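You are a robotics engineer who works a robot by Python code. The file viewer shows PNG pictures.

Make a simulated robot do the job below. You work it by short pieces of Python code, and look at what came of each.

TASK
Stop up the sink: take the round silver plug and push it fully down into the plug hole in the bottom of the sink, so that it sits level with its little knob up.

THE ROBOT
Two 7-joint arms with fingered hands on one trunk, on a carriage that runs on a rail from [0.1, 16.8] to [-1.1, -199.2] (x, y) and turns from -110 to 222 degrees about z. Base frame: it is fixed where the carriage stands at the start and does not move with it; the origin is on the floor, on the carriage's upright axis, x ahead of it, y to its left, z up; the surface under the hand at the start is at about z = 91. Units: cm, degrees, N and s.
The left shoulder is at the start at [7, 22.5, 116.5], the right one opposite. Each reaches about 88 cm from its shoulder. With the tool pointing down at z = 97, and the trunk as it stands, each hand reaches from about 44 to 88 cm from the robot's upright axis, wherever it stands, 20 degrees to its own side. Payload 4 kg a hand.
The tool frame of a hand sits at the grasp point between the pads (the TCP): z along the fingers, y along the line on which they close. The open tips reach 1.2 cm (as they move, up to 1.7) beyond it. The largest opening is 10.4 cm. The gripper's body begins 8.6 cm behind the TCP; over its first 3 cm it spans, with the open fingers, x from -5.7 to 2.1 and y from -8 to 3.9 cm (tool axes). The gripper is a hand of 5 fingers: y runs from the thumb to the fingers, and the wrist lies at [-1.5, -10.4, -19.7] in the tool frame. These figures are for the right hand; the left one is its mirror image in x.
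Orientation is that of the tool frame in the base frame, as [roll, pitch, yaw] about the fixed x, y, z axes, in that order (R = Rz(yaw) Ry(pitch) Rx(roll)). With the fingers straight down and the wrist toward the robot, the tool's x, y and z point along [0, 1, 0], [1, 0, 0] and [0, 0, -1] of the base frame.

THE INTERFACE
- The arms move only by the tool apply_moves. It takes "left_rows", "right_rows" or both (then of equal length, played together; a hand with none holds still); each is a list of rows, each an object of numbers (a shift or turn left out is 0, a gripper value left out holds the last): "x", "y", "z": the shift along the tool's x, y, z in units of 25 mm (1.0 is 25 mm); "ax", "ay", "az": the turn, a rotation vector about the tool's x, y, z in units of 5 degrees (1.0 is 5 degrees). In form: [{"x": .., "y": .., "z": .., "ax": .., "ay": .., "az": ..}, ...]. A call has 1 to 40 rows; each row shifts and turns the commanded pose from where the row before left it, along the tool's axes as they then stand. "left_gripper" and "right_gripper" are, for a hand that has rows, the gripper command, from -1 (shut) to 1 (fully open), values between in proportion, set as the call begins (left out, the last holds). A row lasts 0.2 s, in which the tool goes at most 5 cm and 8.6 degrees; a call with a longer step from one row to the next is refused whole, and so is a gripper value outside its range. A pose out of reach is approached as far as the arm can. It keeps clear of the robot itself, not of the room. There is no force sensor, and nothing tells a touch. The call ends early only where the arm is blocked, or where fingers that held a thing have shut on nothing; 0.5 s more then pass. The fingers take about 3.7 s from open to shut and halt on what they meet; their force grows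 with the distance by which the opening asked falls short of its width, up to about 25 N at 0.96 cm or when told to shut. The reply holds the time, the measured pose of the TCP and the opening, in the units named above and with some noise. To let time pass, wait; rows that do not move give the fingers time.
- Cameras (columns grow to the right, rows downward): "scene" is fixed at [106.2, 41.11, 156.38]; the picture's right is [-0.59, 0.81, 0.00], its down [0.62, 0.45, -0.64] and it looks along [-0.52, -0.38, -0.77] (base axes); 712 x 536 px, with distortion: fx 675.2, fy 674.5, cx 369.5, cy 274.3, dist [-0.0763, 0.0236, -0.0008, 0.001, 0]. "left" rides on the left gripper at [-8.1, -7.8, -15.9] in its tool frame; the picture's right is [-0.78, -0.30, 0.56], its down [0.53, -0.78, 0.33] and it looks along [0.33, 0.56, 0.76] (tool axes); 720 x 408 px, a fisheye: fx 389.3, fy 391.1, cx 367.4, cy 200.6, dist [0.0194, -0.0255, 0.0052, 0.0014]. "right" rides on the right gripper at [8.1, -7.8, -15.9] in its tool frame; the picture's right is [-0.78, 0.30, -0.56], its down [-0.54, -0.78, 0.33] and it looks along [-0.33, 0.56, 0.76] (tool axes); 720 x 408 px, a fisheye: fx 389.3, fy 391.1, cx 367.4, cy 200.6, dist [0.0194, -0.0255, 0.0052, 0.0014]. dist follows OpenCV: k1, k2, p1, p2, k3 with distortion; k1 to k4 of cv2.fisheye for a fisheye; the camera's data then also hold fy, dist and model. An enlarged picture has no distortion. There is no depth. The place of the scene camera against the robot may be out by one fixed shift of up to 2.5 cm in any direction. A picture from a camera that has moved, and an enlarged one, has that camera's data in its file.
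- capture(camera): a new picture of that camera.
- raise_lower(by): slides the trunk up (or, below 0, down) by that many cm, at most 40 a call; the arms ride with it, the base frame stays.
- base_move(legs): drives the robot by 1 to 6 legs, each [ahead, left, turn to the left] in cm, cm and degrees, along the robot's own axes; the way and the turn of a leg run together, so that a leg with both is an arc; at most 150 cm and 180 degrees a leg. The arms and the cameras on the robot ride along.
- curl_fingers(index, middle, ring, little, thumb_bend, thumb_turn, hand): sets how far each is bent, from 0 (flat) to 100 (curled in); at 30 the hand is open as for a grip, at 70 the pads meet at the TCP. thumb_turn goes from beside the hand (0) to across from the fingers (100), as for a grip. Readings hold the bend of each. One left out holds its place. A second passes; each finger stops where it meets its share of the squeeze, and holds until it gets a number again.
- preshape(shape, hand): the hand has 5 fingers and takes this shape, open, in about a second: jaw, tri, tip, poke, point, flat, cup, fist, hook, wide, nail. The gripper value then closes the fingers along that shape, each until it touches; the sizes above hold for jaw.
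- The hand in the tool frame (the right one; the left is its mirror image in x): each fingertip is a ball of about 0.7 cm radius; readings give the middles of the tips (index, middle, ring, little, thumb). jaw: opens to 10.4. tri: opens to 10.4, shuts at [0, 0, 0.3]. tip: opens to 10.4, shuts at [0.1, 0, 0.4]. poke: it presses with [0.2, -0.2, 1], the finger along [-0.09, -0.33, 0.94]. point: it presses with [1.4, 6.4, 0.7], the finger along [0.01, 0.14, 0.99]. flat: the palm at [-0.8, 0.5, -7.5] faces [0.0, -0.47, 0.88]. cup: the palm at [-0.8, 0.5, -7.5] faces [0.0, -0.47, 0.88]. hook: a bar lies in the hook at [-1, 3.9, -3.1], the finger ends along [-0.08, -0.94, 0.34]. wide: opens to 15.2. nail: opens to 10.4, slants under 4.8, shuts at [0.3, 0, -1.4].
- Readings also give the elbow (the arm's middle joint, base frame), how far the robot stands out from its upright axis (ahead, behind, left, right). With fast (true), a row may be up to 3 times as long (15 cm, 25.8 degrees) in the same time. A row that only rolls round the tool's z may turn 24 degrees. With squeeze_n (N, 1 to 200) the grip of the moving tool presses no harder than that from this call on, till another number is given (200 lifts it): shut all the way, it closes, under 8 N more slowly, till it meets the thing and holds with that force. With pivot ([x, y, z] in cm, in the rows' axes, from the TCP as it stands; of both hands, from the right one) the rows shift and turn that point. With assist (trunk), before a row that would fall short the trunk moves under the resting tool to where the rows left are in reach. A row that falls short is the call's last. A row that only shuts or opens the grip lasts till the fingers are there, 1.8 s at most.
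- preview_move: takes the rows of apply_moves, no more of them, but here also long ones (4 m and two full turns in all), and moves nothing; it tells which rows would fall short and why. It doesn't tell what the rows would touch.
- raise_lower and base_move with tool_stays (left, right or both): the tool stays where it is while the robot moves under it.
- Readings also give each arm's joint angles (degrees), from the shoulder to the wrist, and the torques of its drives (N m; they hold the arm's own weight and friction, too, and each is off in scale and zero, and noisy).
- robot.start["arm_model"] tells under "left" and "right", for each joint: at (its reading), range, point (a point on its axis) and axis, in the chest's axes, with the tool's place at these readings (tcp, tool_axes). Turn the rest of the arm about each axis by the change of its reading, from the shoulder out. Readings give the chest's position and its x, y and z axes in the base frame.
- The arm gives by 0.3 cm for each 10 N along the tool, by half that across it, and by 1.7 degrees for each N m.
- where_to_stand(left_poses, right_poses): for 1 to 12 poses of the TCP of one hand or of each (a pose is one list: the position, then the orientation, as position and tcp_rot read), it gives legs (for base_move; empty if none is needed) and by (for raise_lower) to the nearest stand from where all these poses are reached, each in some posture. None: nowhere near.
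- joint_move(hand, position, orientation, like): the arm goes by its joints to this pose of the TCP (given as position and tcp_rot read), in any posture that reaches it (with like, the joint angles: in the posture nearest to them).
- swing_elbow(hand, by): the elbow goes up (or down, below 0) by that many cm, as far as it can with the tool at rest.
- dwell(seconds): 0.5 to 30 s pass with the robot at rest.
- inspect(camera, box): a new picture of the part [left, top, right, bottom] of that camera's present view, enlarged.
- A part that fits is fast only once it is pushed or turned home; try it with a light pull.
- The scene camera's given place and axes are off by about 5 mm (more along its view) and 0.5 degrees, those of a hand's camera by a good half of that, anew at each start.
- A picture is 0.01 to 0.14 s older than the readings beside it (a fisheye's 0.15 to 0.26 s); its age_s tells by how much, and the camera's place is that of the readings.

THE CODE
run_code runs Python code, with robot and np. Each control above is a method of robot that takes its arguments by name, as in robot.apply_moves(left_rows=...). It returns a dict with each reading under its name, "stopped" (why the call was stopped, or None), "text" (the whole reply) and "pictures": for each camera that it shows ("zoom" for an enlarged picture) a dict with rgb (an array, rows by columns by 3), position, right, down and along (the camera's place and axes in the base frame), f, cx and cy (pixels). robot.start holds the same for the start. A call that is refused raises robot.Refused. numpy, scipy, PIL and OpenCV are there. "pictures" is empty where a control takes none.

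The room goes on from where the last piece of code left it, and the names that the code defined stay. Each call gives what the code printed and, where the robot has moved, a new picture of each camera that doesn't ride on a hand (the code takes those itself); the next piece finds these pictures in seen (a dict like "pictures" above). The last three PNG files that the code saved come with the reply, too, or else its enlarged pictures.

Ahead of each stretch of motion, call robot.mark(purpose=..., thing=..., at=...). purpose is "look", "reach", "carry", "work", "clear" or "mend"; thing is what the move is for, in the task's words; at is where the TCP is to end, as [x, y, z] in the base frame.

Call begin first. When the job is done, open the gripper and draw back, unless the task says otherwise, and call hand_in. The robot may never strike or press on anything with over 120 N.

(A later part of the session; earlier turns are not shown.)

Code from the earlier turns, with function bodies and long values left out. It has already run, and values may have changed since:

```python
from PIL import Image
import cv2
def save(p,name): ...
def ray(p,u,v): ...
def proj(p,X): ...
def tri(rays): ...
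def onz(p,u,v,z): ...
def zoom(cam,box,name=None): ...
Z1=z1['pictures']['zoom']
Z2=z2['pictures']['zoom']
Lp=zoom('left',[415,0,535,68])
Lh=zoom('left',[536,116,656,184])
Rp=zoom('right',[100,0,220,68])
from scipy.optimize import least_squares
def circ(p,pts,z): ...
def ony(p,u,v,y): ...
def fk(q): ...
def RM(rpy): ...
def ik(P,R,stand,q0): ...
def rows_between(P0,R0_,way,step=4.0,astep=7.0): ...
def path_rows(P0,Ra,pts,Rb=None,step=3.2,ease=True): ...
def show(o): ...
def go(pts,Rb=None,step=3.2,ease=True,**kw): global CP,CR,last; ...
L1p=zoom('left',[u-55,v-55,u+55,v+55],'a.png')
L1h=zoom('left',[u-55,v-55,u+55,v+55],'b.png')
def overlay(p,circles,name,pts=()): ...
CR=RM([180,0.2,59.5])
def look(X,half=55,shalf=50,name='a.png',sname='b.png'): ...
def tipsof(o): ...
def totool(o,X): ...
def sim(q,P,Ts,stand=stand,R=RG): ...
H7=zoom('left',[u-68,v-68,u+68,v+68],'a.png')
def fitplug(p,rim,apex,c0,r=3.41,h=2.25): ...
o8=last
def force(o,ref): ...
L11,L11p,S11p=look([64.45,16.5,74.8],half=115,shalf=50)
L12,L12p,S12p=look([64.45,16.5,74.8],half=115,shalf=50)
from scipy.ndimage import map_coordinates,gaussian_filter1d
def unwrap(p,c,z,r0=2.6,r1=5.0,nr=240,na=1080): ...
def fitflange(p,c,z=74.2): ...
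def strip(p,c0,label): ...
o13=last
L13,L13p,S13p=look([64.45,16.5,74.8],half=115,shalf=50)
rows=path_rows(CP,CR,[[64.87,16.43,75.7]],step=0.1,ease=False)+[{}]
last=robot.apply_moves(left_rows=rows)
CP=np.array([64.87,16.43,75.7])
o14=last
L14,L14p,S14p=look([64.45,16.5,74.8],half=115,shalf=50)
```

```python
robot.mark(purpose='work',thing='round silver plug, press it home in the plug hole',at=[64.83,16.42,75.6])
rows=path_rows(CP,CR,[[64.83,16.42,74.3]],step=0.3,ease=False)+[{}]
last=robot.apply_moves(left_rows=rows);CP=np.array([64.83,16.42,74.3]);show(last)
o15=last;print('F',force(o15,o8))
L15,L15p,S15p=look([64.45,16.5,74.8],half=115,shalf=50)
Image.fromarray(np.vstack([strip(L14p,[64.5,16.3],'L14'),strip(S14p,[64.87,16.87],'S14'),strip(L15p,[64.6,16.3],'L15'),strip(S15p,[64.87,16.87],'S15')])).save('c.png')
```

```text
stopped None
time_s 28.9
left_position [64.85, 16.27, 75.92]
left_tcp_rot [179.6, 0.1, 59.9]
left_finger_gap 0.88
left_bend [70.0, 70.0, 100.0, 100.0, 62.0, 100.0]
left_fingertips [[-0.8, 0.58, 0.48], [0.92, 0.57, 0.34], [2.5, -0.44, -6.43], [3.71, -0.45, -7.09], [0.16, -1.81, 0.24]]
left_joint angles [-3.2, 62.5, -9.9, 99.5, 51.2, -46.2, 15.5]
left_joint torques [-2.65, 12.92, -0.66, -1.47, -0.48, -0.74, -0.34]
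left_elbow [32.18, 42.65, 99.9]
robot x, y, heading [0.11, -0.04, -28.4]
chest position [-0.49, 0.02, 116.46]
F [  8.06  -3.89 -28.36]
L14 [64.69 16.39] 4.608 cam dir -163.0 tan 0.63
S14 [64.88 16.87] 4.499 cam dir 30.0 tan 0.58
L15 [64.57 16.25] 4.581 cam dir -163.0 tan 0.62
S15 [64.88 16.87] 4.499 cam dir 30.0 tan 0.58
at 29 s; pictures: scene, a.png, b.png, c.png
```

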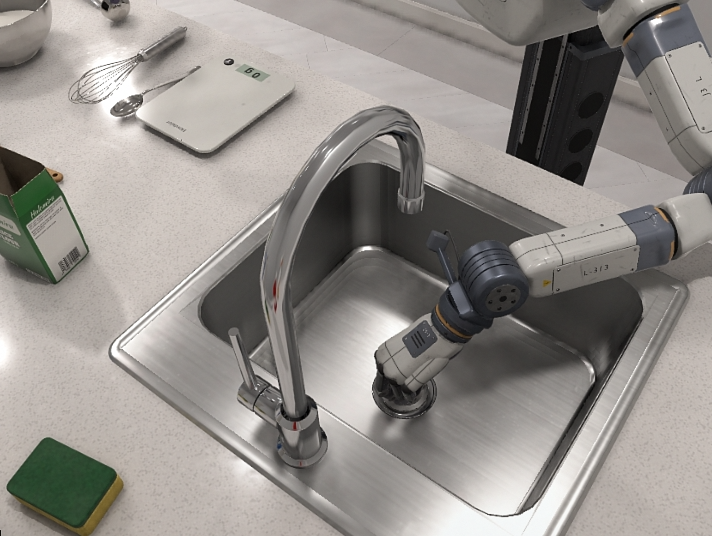

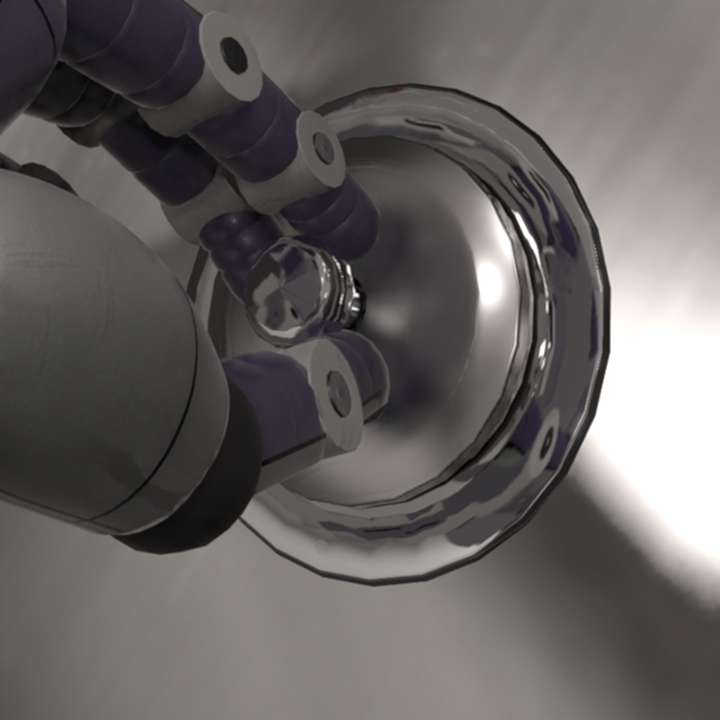

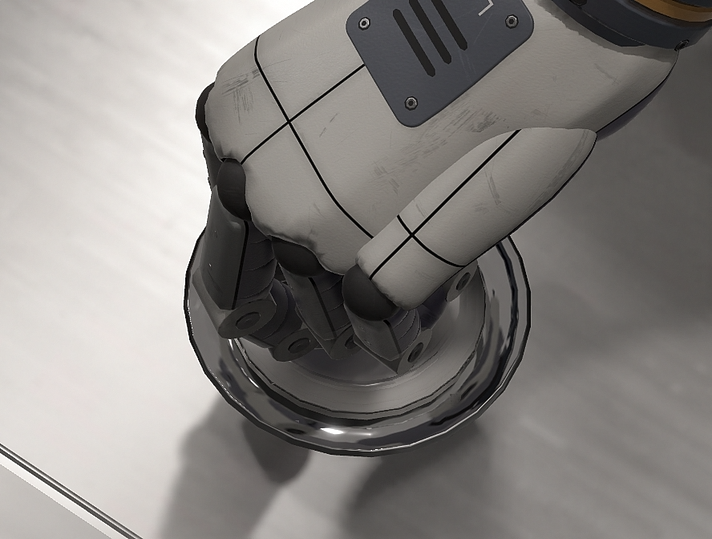

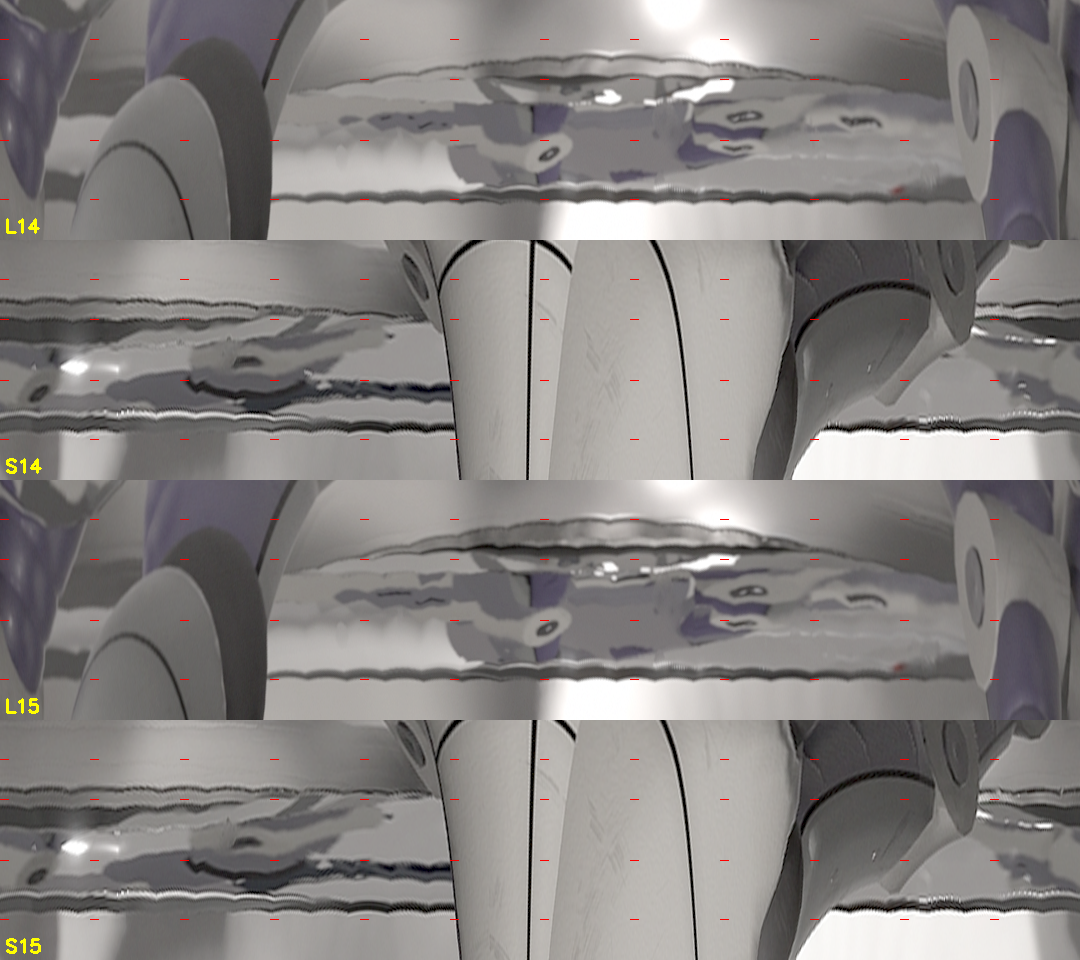

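```python
def rect(p,c,z,x0=-5,x1=5,y0=-11,y1=4.5,s=70):
    xs=np.arange(x0,x1,1/s);ys=np.arange(y0,y1,1/s)
    Y,X=np.meshgrid(ys,xs);P=np.stack([c[0]+X,c[1]+Y,z+0*X],-1).reshape(-1,3)-p['position']
    w=P@p['along'];u=p['cx']+p['f']*(P@p['right'])/w;v=p['cy']+p['f']*(P@p['down'])/w
    return cv2.remap(p['rgb'],u.reshape(X.shape).astype('f4'),v.reshape(X.shape).astype('f4'),cv2.INTER_CUBIC)
ims=[]
for p,ap,n in ((Z1,(358,213),'Z1'),(L1p,(281,347),'L1p'),(Lp,(197,283),'Lp'),(Rp,(338,262),'Rp')):
    k=onz(p,*ap,93.75);print(n,k,np.degrees(np.arctan2(*(p['position'][:2]-k[:2])[::-1])).round(0),(np.linalg.norm(p['position'][:2]-k[:2])/(p['position'][2]-91.1)).round(2))
    im=rect(p,k,91.1)
    for t in np.linspace(0,2*np.pi,48,endpoint=False):
        cv2.circle(im,(int(770+70*3.41*np.cos(t)),int(350+70*3.41*np.sin(t))),1,(255,0,0),-1)
        cv2.circle(im,(int(770-70*7.45+70*2.6*np.cos(t)),int(350+70*2.6*np.sin(t))),1,(0,255,0),-1)
    cv2.putText(im,n,(5,25),0,0.8,(255,255,0),2);ims.append(im)
Image.fromarray(np.vstack(ims[:2])).save('a.png');Image.fromarray(np.vstack(ims[2:])).save('b.png')
```

```text
Z1 [85.38 24.29 93.75] 39.0 0.41
L1p [85.66 23.94 93.75] 177.0 0.73
Lp [85.5  23.48 93.75] 172.0 1.17
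Rp [85.79 23.63 93.75] -148.0 0.96
at 29 s; pictures: a.png, b.png
```

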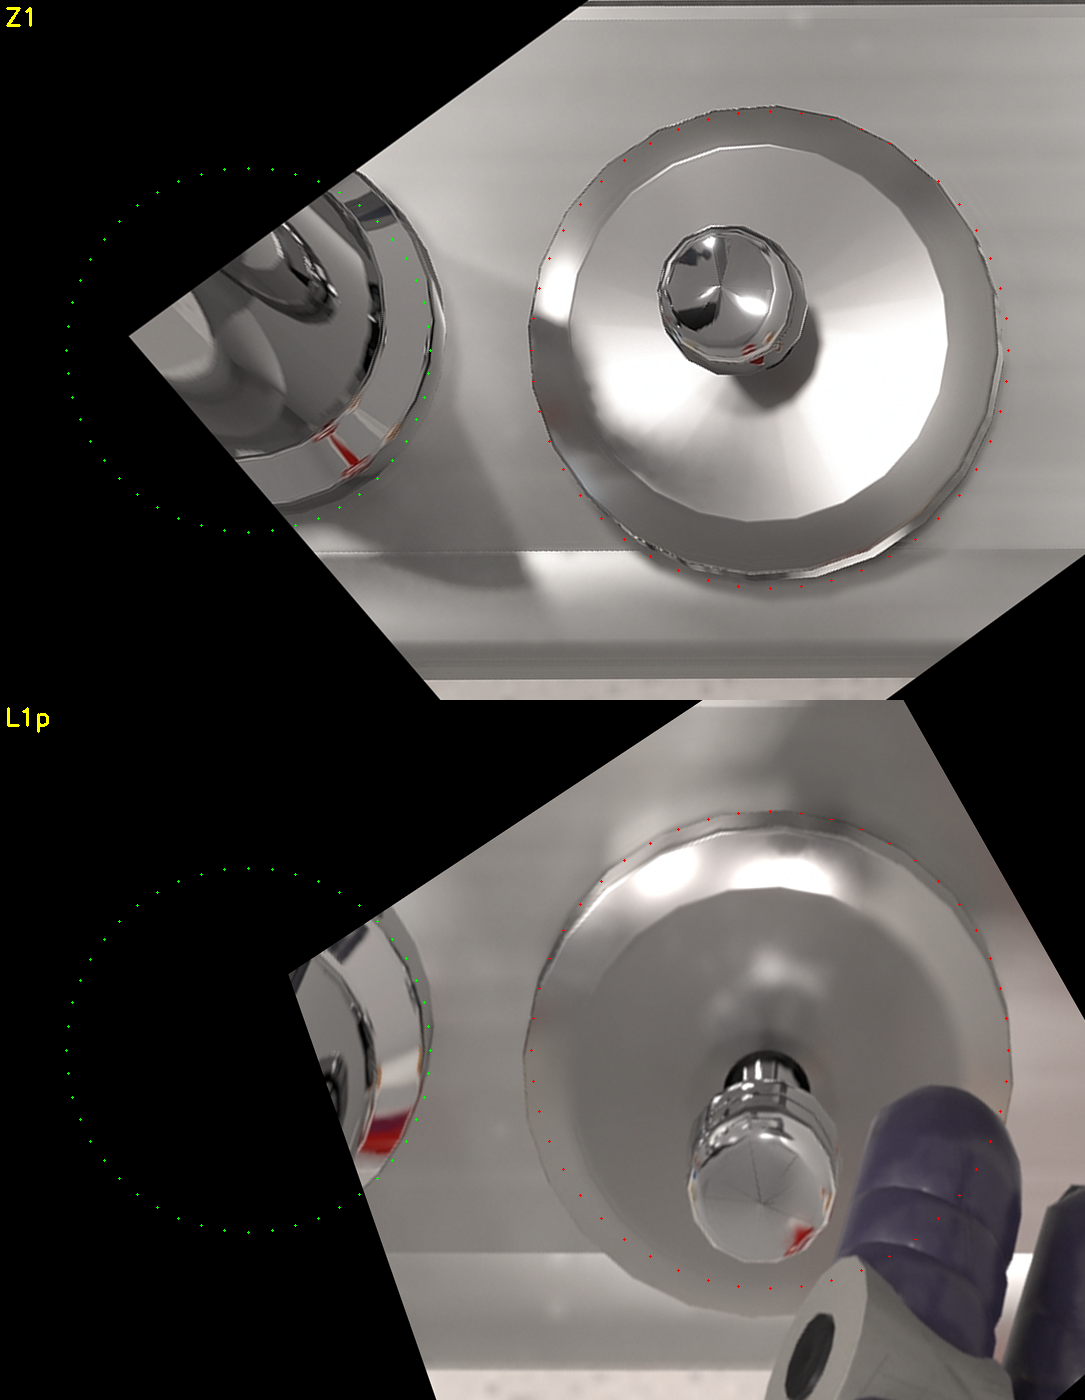

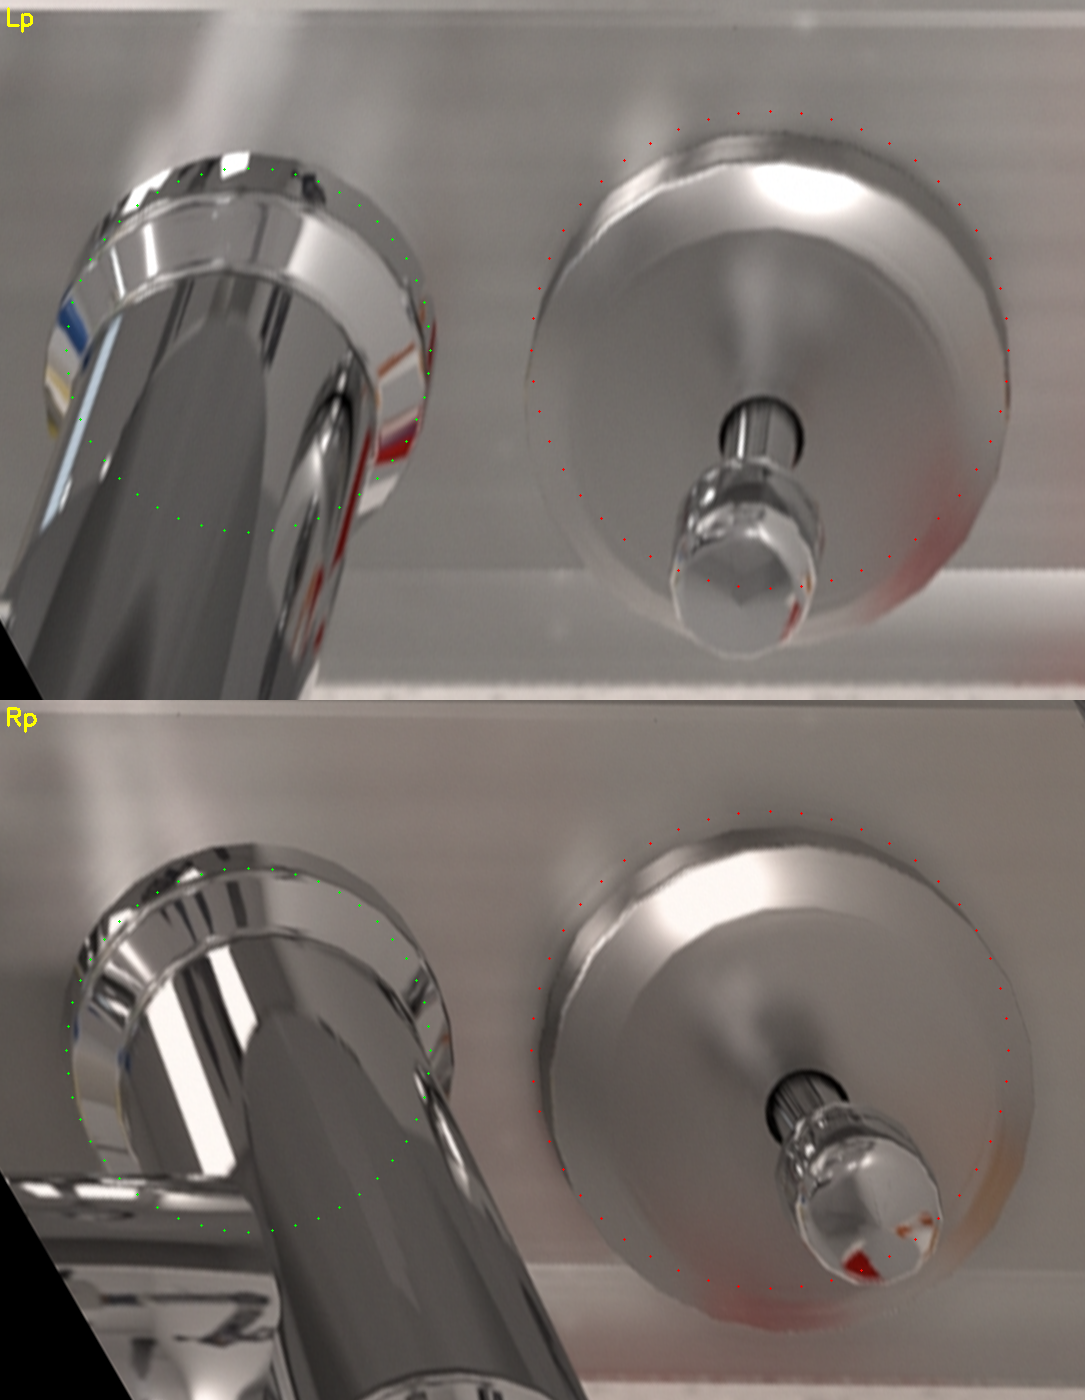

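```python
def rimpts(p,cf,off,dz,sc,angs,w=0.09):
    # dark line along the plug's upper rim edge, near the predicted circle
    c=cf+np.array(off)*sc;r_=3.41*sc
    U=unwrap(p,c,74.2+dz*sc,r_-0.3,r_+0.3,60,360)
    return U
tiles=[]
for lab,Lq,Sq,ap,off in (('11',L11p,S11p,(294,301),(-0.105,0.01)),('13',L13p,S13p,(291,293),(-0.07,-0.03)),('15',L15p,S15p,(279,289),(0.17,0.04))):
    cf,r_=fitflange(Lq,[64.55,16.3]);print(lab,'apex offset',onz(Lq,*ap,76.87)[:2]-cf)
    for p,c,sc in ((Lq,cf,r_/4.58),(Sq,np.array([64.88,16.87]),4.499/4.58)):
        U=unwrap(p,c+np.array(off)*sc,74.2+0.42*sc,3.41*sc-0.4,3.41*sc+0.4,160,1080);U=(255*(U/255.)**0.6).astype('u1')
        for x in range(0,1080,30): cv2.line(U,(x,80),(x+5,80),(255,0,0),1)
        cv2.putText(U,lab,(5,152),0,0.6,(255,255,0),2);tiles.append(U)
Image.fromarray(np.vstack(tiles)).save('a.png')
```

```text
11 apex offset [-0.12  0.04]
13 apex offset [-0.03  0.04]
15 apex offset [0.16 0.13]
at 29 s; pictures: a.png
```

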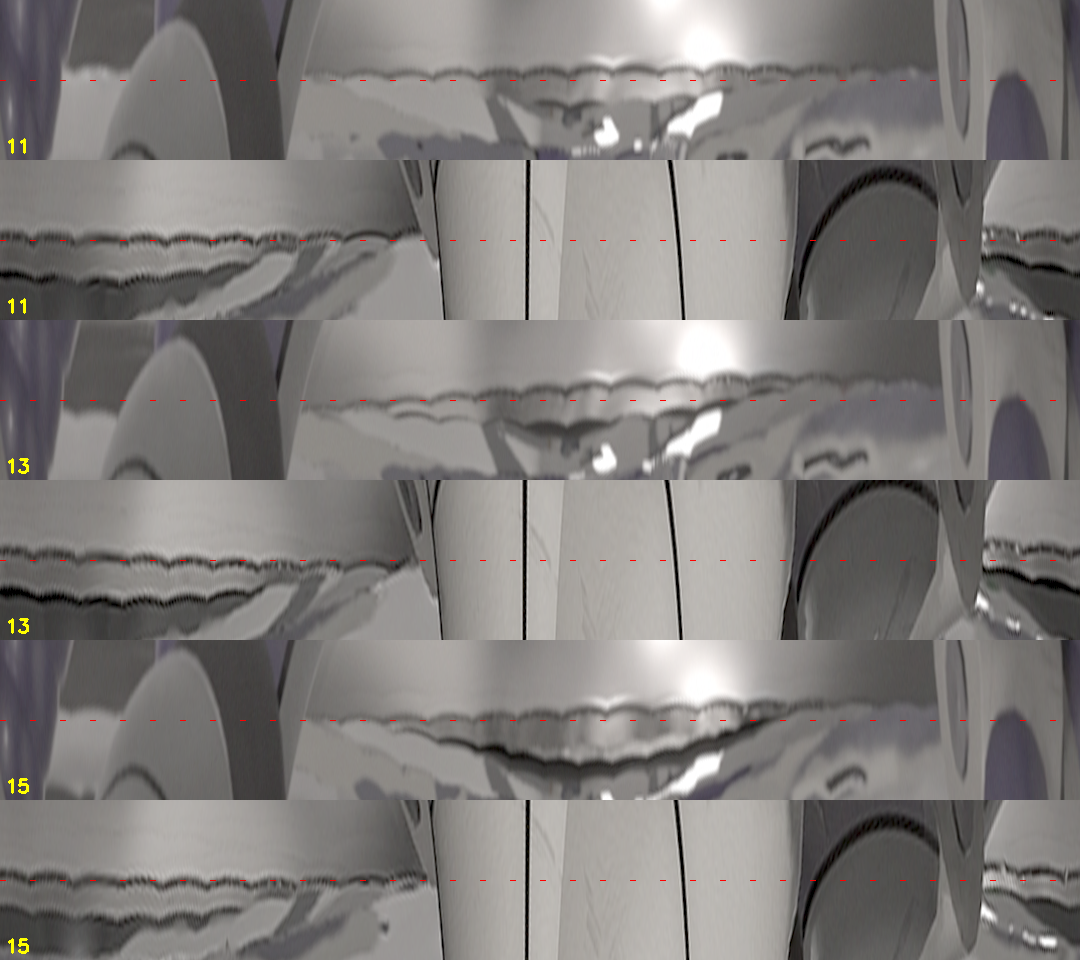

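```python
robot.mark(purpose='work',thing='round silver plug, centre it and press it home',at=[64.67,16.28,75.8])
A=np.array([64.8,16.4,75.72]);B=np.array([64.66,16.27,75.72]);C_=np.array([64.66,16.28,74.0])
rows=path_rows(CP,CR,[A],step=0.75,ease=False)+path_rows(A,CR,[B],step=0.1,ease=False)+path_rows(B,CR,[C_],step=0.4)+[{}]
last=robot.apply_moves(left_rows=rows);CP=C_;show(last)
o16=last;print('F',force(o16,o8))
L16,L16p,S16p=look([64.45,16.5,74.8],half=115,shalf=50)
def rimcheck(Lq,Sq,lab,off=(0,0),dz=0.42):
    tiles=[];cf,r_=fitflange(Lq,[64.55,16.3]);print(cf,r_)
    for p,c,sc in ((Lq,cf,r_/4.58),(Sq,np.array([64.88,16.87]),4.499/4.58)):
        U=unwrap(p,c+np.array(off)*sc,74.2+dz*sc,3.41*sc-0.4,3.41*sc+0.4,160,1080);U=(255*(U/255.)**0.6).astype('u1')
        for x in range(0,1080,30): cv2.line(U,(x,80),(x+5,80),(255,0,0),1)
        cv2.putText(U,lab,(5,152),0,0.6,(255,255,0),2);tiles.append(U)
    return np.vstack(tiles)
Image.fromarray(rimcheck(L16p,S16p,'16')).save('c.png')
```

```text
stopped None
time_s 31.4
left_position [64.88, 16.03, 75.9]
left_tcp_rot [179.4, -0.1, 60.1]
left_finger_gap 0.94
left_bend [70.0, 71.0, 100.0, 100.0, 59.0, 100.0]
left_fingertips [[-0.8, 0.58, 0.48], [0.92, 0.57, 0.34], [2.5, -0.44, -6.43], [3.71, -0.45, -7.09], [0.1, -1.94, 0.24]]
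left_joint angles [-3.5, 62.3, -9.8, 99.9, 50.5, -46.3, 16.0]
left_joint torques [-5.45, 9.45, -3.13, -1.36, 0.21, -1.01, -0.33]
left_elbow [32.18, 42.65, 99.9]
robot x, y, heading [0.11, -0.04, -28.4]
chest position [-0.52, 0.06, 116.45]
F [  7.68  -8.12 -35.71]
[64.6  16.44] 4.607418702634803
at 31 s; pictures: scene, a.png, b.png, c.png
```

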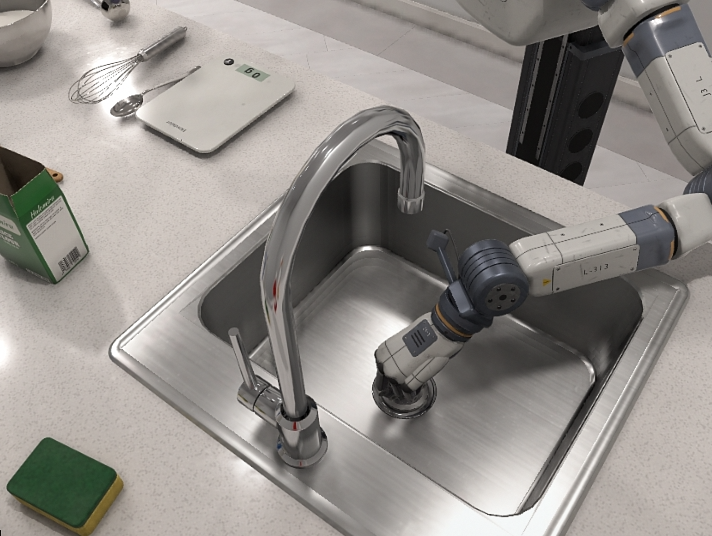

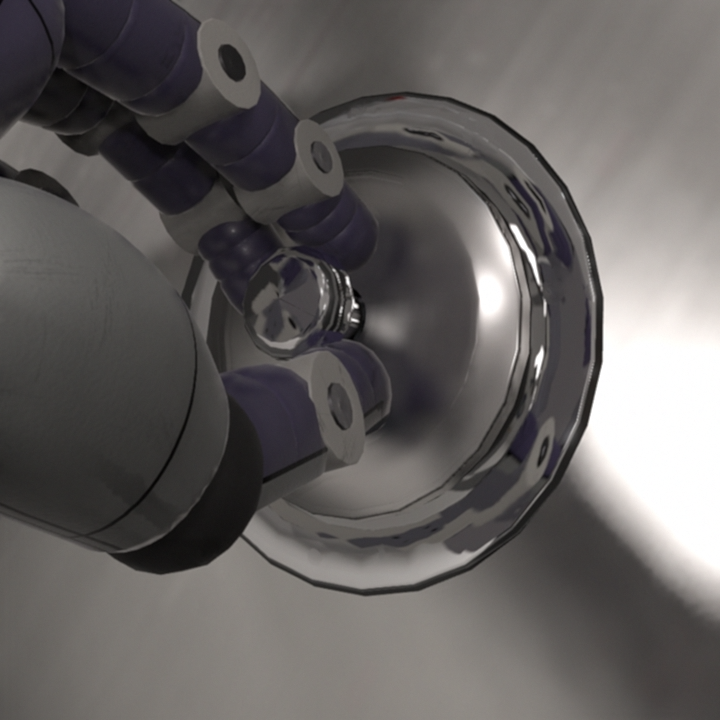

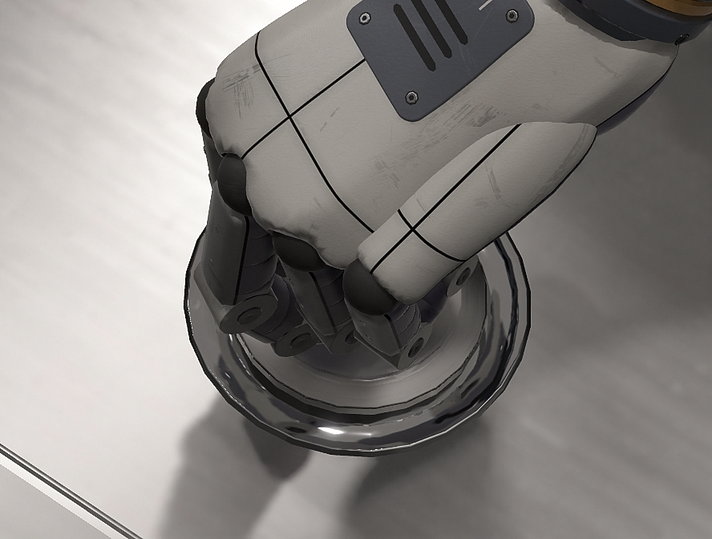

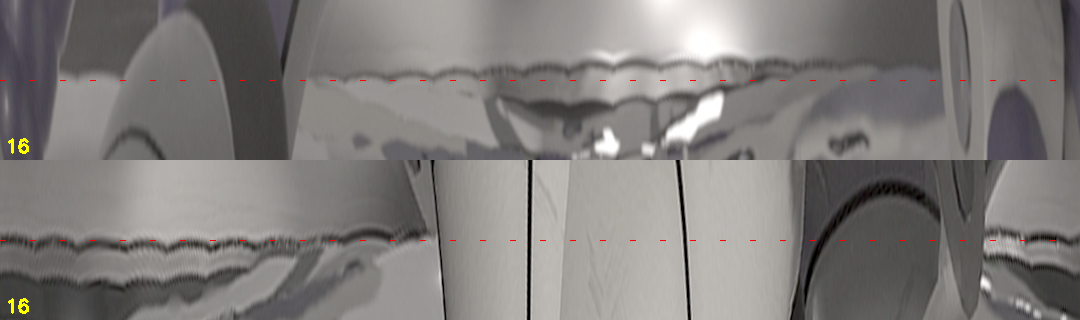

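```python
robot.mark(purpose='clear',thing='round silver plug',at=[63,28,99])
go([[64.66,16.28,75.85]],step=0.65,ease=False)
last=robot.apply_moves(left_rows=[{}],left_gripper=-0.2);show(last)
L17,L17p,S17p=look([64.45,16.5,74.8],half=115,shalf=50)
Image.fromarray(rimcheck(L17p,S17p,'17')).save('c.png')
sim(last['left_joint angles'],CP,[[64.66,16.6,80],[64.5,22,89],[63,28,99]])
```

```text
stopped None
time_s 32.5
left_position [64.62, 16.15, 76.03]
left_tcp_rot [179.9, 0.0, 60.0]
left_finger_gap 0.86
left_bend [70.0, 70.0, 100.0, 100.0, 62.0, 100.0]
left_fingertips [[-0.8, 0.58, 0.48], [0.92, 0.57, 0.34], [2.5, -0.44, -6.43], [3.71, -0.45, -7.09], [0.1, -1.94, 0.24]]
left_joint angles [-4.2, 63.0, -9.2, 101.0, 50.6, -46.8, 16.9]
left_joint torques [5.81, 18.19, 5.68, 4.52, -0.09, 0.51, 0.0]
left_elbow [31.54, 42.82, 100.47]
robot x, y, heading [0.11, -0.04, -28.5]
chest position [0.04, -0.01, 116.41]
stopped None
time_s 34.0
left_position [64.54, 16.16, 75.86]
left_tcp_rot [180.0, 0.0, 60.0]
left_finger_gap 4.09
left_bend [53.0, 56.0, 96.0, 97.0, 57.0, 100.0]
left_fingertips [[-0.79, 2.97, 0.38], [0.81, 2.62, 0.27], [2.52, -0.66, -5.64], [3.68, -0.76, -6.28], [-0.1, -2.3, 0.2]]
left_joint angles [-4.2, 63.0, -9.3, 101.0, 50.5, -46.9, 16.9]
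left_joint torques [7.87, 18.91, 6.47, 3.58, -0.14, 0.8, -0.09]
left_elbow [31.54, 42.82, 100.47]
robot x, y, heading [0.11, -0.04, -28.4]
chest position [0.04, 0.0, 116.43]
[64.77 16.47] 4.648520610123247
   [64.66, 16.6, 80] [ -7.  68.  -5. 105.  55. -49.  19.] 0.0 elbow [ 32.25  43.9  103.53] w [56.37 23.12 99.72]
   [64.5, 22, 89] [-26.  70.  27. 108.  68. -59.   8.] 0.0 elbow [ 29.62  46.25 106.15] w [ 56.21  28.52 108.72]
   [63, 28, 99] [-27.  67.  51. 108.  77. -79.  -2.] 0.0 elbow [ 28.2   46.5  105.26] w [ 54.71  34.52 118.72]
at 34 s; pictures: scene, a.png, b.png, c.png
```

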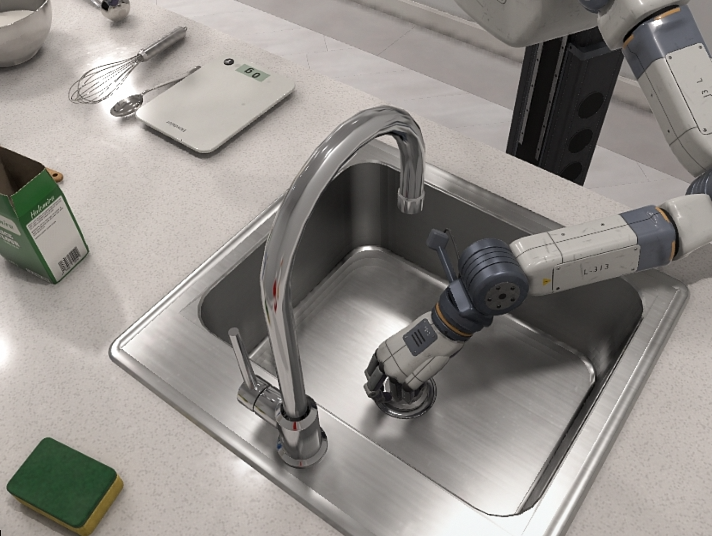

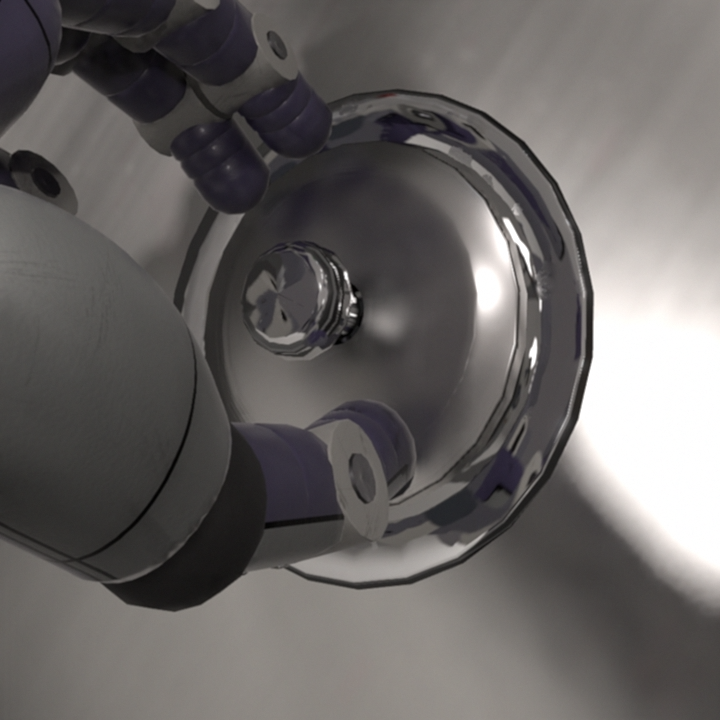

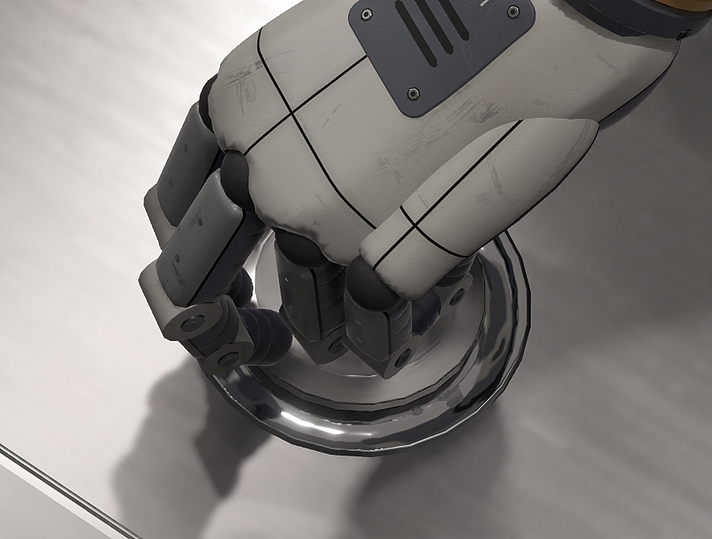

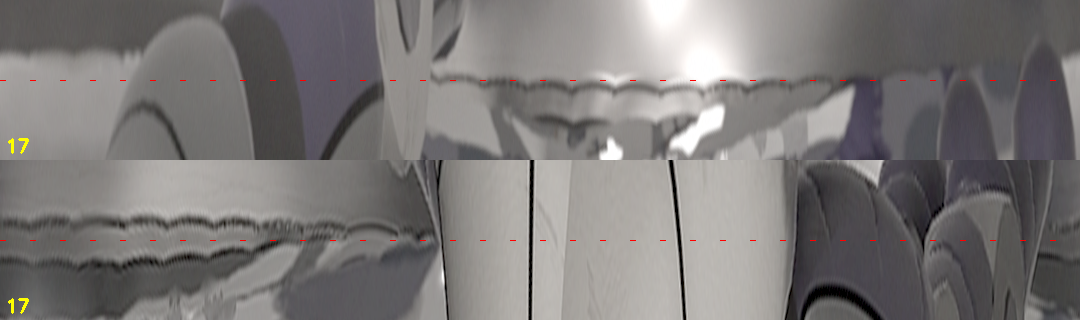

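```python
go([[64.66,16.5,80],[64.5,22,89],[63,28,99]],step=2.8,left_gripper=1.0,squeeze_n=200)
L18,L18p,S18p=look([64.5,16.4,74.8],half=55,shalf=50)
Image.fromarray(rimcheck(L18p,S18p,'18')).save('c.png')
```

```text
stopped None
time_s 36.9
left_position [62.77, 27.79, 98.99]
left_tcp_rot [179.9, 0.0, 60.0]
left_finger_gap 10.35
left_bend [30.0, 30.0, 95.0, 96.0, 30.0, 97.0]
left_fingertips [[-0.95, 5.89, 0.33], [0.94, 5.88, 0.42], [2.51, -0.69, -5.54], [3.69, -0.8, -6.28], [0.0, -5.91, 0.19]]
left_joint angles [-28.6, 67.3, 51.2, 108.7, 77.0, -77.9, -1.0]
left_joint torques [4.08, 21.53, 5.98, 2.18, 0.18, 0.86, -0.06]
left_elbow [27.92, 46.65, 105.55]
robot x, y, heading [0.11, -0.04, -28.4]
chest position [0.05, 0.0, 116.43]
[64.49 16.37] 4.582909201012751
at 37 s; pictures: scene, a.png, b.png, c.png
```

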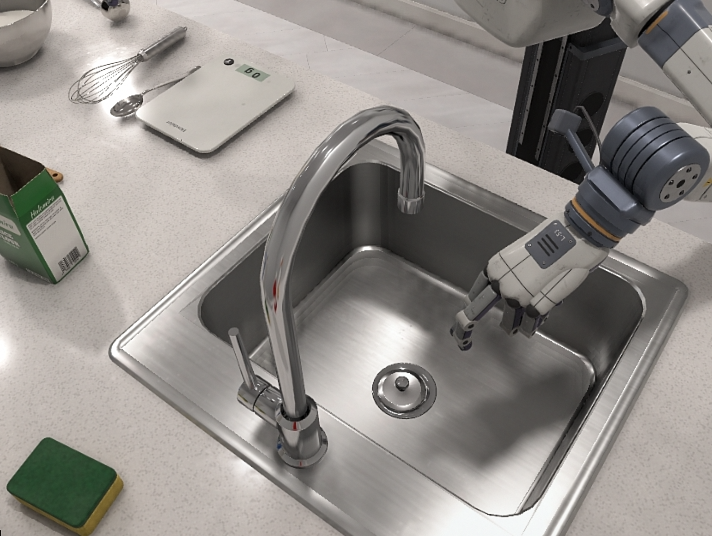

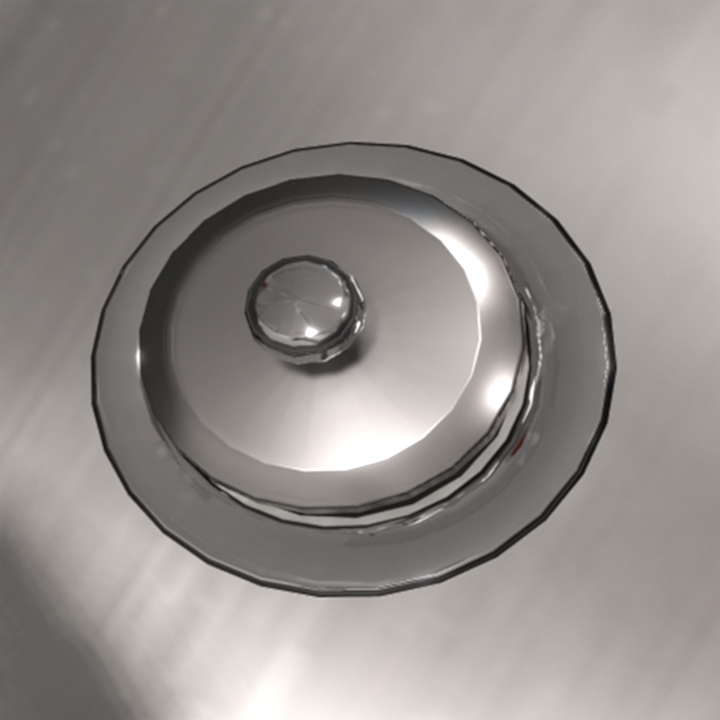

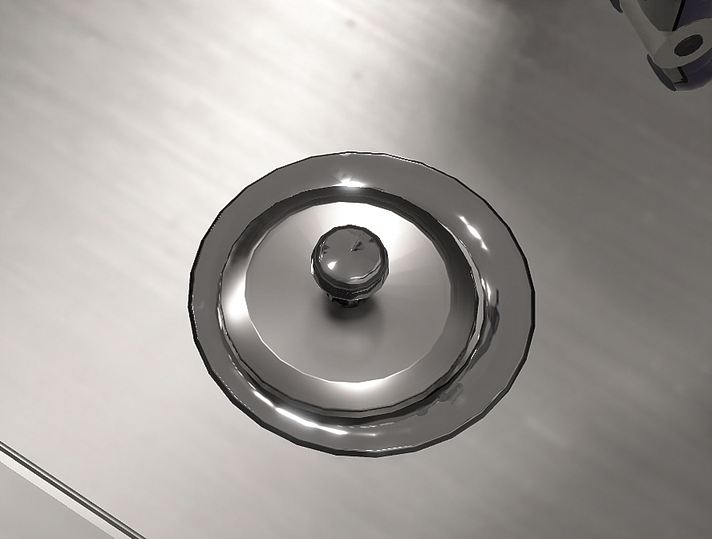

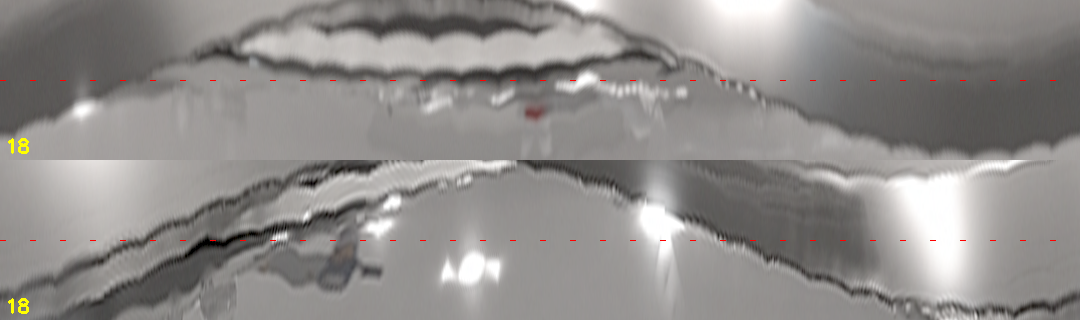

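```python
dl=[(340,174),(385,178),(428,193),(468,220),(498,258),(516,300),(521,345),(513,390),(492,432),(457,470),(412,497),(360,508),(305,507),(250,496),(200,470),(160,425),(139,360),(147,300),(172,255),(210,217),(250,193),(292,179)]
ds=[(350,186),(385,191),(420,207),(450,232),(472,265),(478,300),(472,338),(452,372),(420,397),(385,408),(345,411),(305,405),(268,386),(237,355),(219,315),(222,275),(238,238),(268,208),(305,191)]
cf,r_=fitflange(L18p,[64.5,16.35])
f=fitplug(L18p,dl,(296,301),[64.8,16.1,74.6]);print(f,f[0][:2]-cf)
f2=fitplug(S18p,ds,(350,250),[65.1,16.6,74.6],r=3.41*.983,h=2.25*.983);print(f2)
print('deck',fitplug(Z1,[(360,97),(186,270),(537,260),(360,435),(237,148),(480,146),(240,393),(490,380)],(358,213),[85.4,24.3,91.5],r=3.32,h=2.25*.975))
Image.fromarray(np.vstack([rimcheck(L18p,S18p,'18 .42',off=(0.30,-0.23)),rimcheck(L18p,S18p,'18 .55',off=(0.33,-0.17),dz=0.55)])).save('c.png')
L19,L19p,S19p=look([64.5,16.4,74.8],half=55,shalf=50)
```

```text
(array([64.88, 16.11, 74.41]), array([0.39, 0.96]), np.float64(0.08931821786815952)) [ 0.39 -0.26]
(array([65.44, 16.81, 75.08]), array([-0.56, -1.2 ]), np.float64(0.04603936232932515))
deck (array([85.33, 24.26, 91.35]), array([-0.57, -0.48]), np.float64(0.050209023658998486))
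[64.49 16.37] 4.582909201012751
[64.49 16.37] 4.582909201012751
at 37 s; pictures: c.png, a.png, b.png
```

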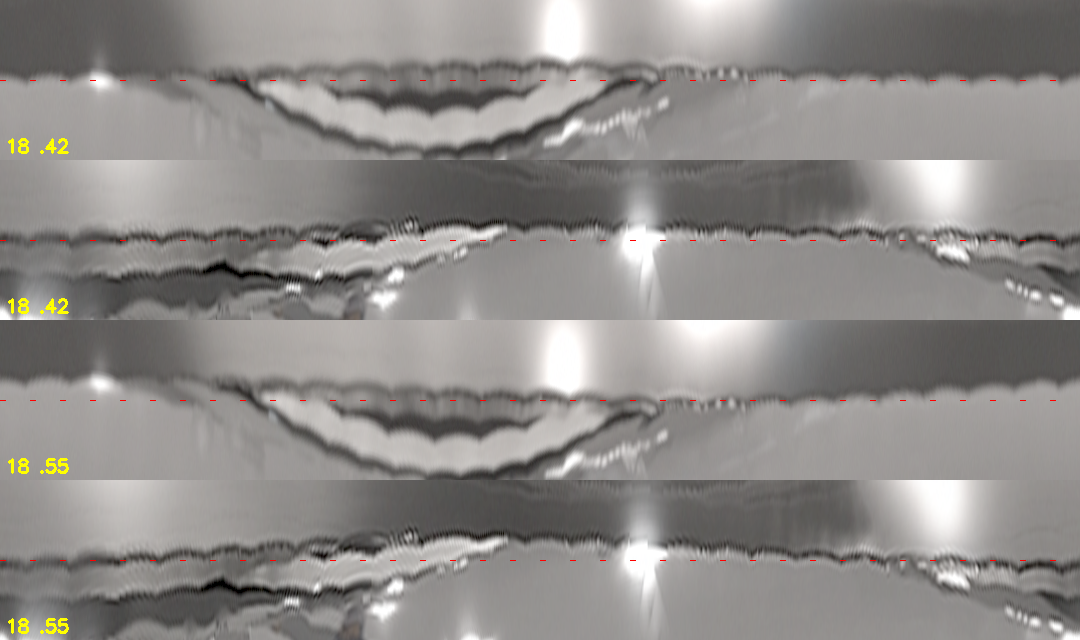

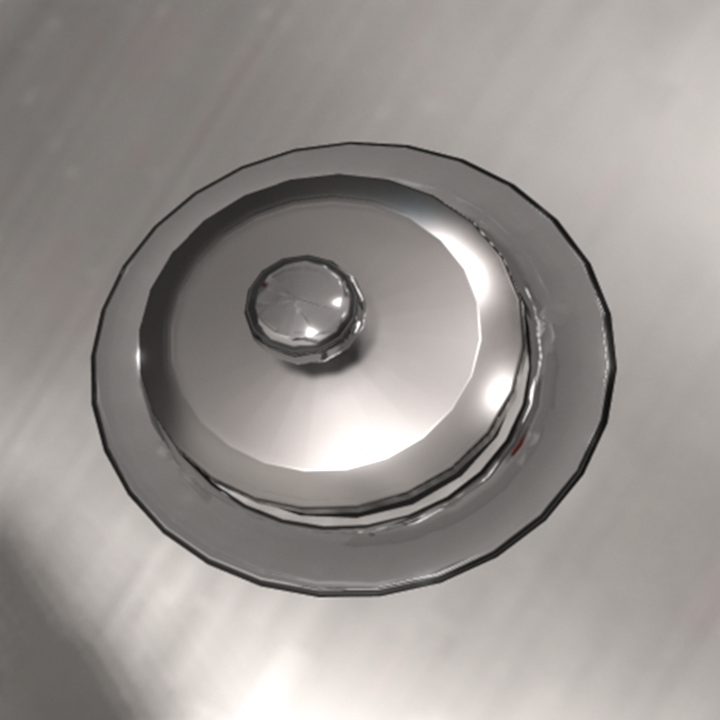

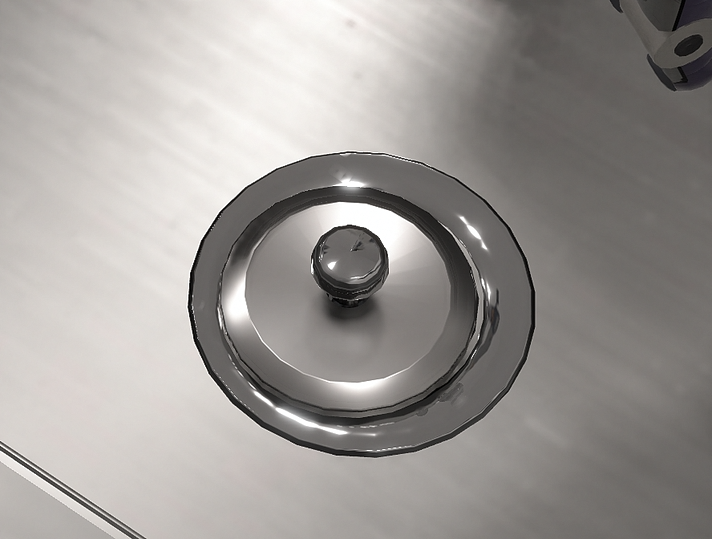

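```python
robot.mark(purpose='mend',thing='round silver plug, shifted 4 mm off the plug hole',at=[64.99,16.04,76.0])
A=np.array([64.99,16.04,79.0]);B=np.array([64.99,16.04,76.0])
rows=path_rows(CP,CR,[[64.5,21.5,89],[64.95,16.5,82],A],step=2.8)+path_rows(A,CR,[B],step=0.75,ease=False)+[{}]
last=robot.apply_moves(left_rows=rows,left_gripper=-0.05);CP=B;show(last)
L20,L20p,S20p=look([64.5,16.4,74.8],half=115,shalf=50)
```

```text
stopped None
time_s 40.5
left_position [64.93, 15.7, 75.99]
left_tcp_rot [180.0, 0.0, 60.0]
left_finger_gap 4.89
left_bend [51.0, 51.0, 95.0, 96.0, 51.0, 100.0]
left_fingertips [[-0.89, 3.19, 0.35], [0.89, 3.14, 0.36], [2.51, -0.69, -5.54], [3.58, -0.77, -6.24], [-0.04, -3.16, 0.3]]
left_joint angles [-1.1, 65.3, -14.2, 100.6, 50.7, -45.2, 19.6]
left_joint torques [7.4, 20.29, 6.39, 3.76, -0.02, 0.8, -0.06]
left_elbow [32.72, 42.42, 101.59]
robot x, y, heading [0.11, -0.04, -28.4]
chest position [0.06, 0.0, 116.45]
at 41 s; pictures: scene, a.png, b.png
```

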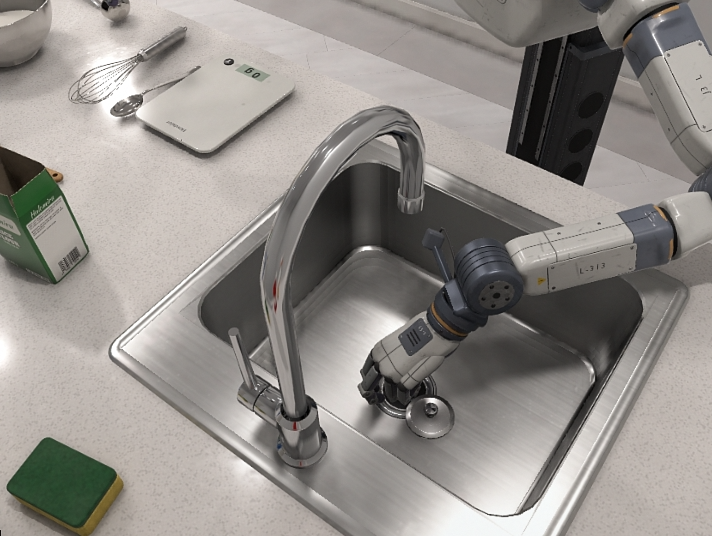

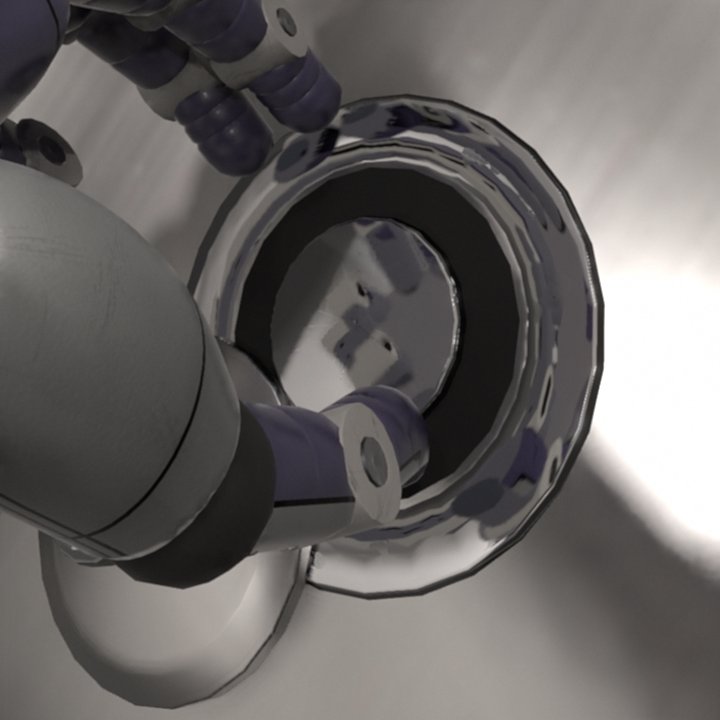

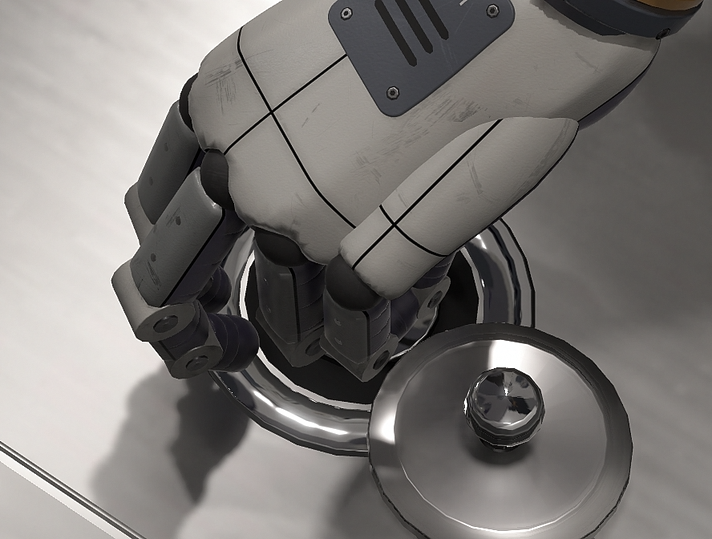

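```python
o20=last
S21=zoom('scene',[380,366,480,466],'a.png')
L21=robot.capture(camera='left')['pictures']['left']
u,v=proj(L21,[66,22,74.6])[0];L21p=zoom('left',[u-80,v-80,u+80,min(408,v+80)],'b.png')
Image.fromarray(L21['rgb']).resize((1440,816)).save('c.png')
print(last['text'])
```

```text
time_s: 40.5
left_position: [64.93, 15.7, 75.99]
left_tcp_rot: [180.0, 0.0, 60.0]
left_finger_gap: 4.89
left_shape: tri
left_bend: [51.0, 51.0, 95.0, 96.0, 51.0, 100.0]
left_fingertips: [[-0.89, 3.19, 0.35], [0.89, 3.14, 0.36], [2.51, -0.69, -5.54], [3.58, -0.77, -6.24], [-0.04, -3.16, 0.3]]
left_joint angles: [-1.1, 65.3, -14.2, 100.6, 50.7, -45.2, 19.6]
left_joint torques: [7.4, 20.29, 6.39, 3.76, -0.02, 0.8, -0.06]
left_elbow: [32.72, 42.42, 101.59]
right_position: [52.8, -33.25, 113.97]
right_tcp_rot: [180.0, 0.0, 61.7]
right_finger_gap: 10.37
right_shape: jaw
right_bend: [30.0, 30.0, 30.0, 30.0, 30.0, 97.0]
right_fingertips: [[0.52, 5.82, 0.32], [-1.06, 5.89, 0.32], [-2.79, 5.92, 0.05], [-4.32, 5.73, -2.0], [-0.03, -5.93, 0.21]]
right_joint angles: [98.3, 20.6, -71.6, 86.3, -117.2, 95.0, -119.9]
right_joint torques: [19.69, 0.02, 8.4, 0.15, -0.84, -0.2, 0.19]
right_elbow: [18.96, -47.5, 121.65]
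left joints allow a turn about the tool's z of: [170.0, -100.0]
trunk travel left (down, up): [-65.9, 28.1]
robot x, y, heading: [0.11, -0.04, -28.4]
stands out: [114.8, 29.3, 60.5, 201.4]
chest position: [0.06, 0.0, 116.45]
chest axes: [[0.8809, -0.4733, 0.0], [0.4733, 0.8809, 0.0], [0.0, 0.0, 1.0]]
at 41 s; pictures: a.png, b.png, c.png
```

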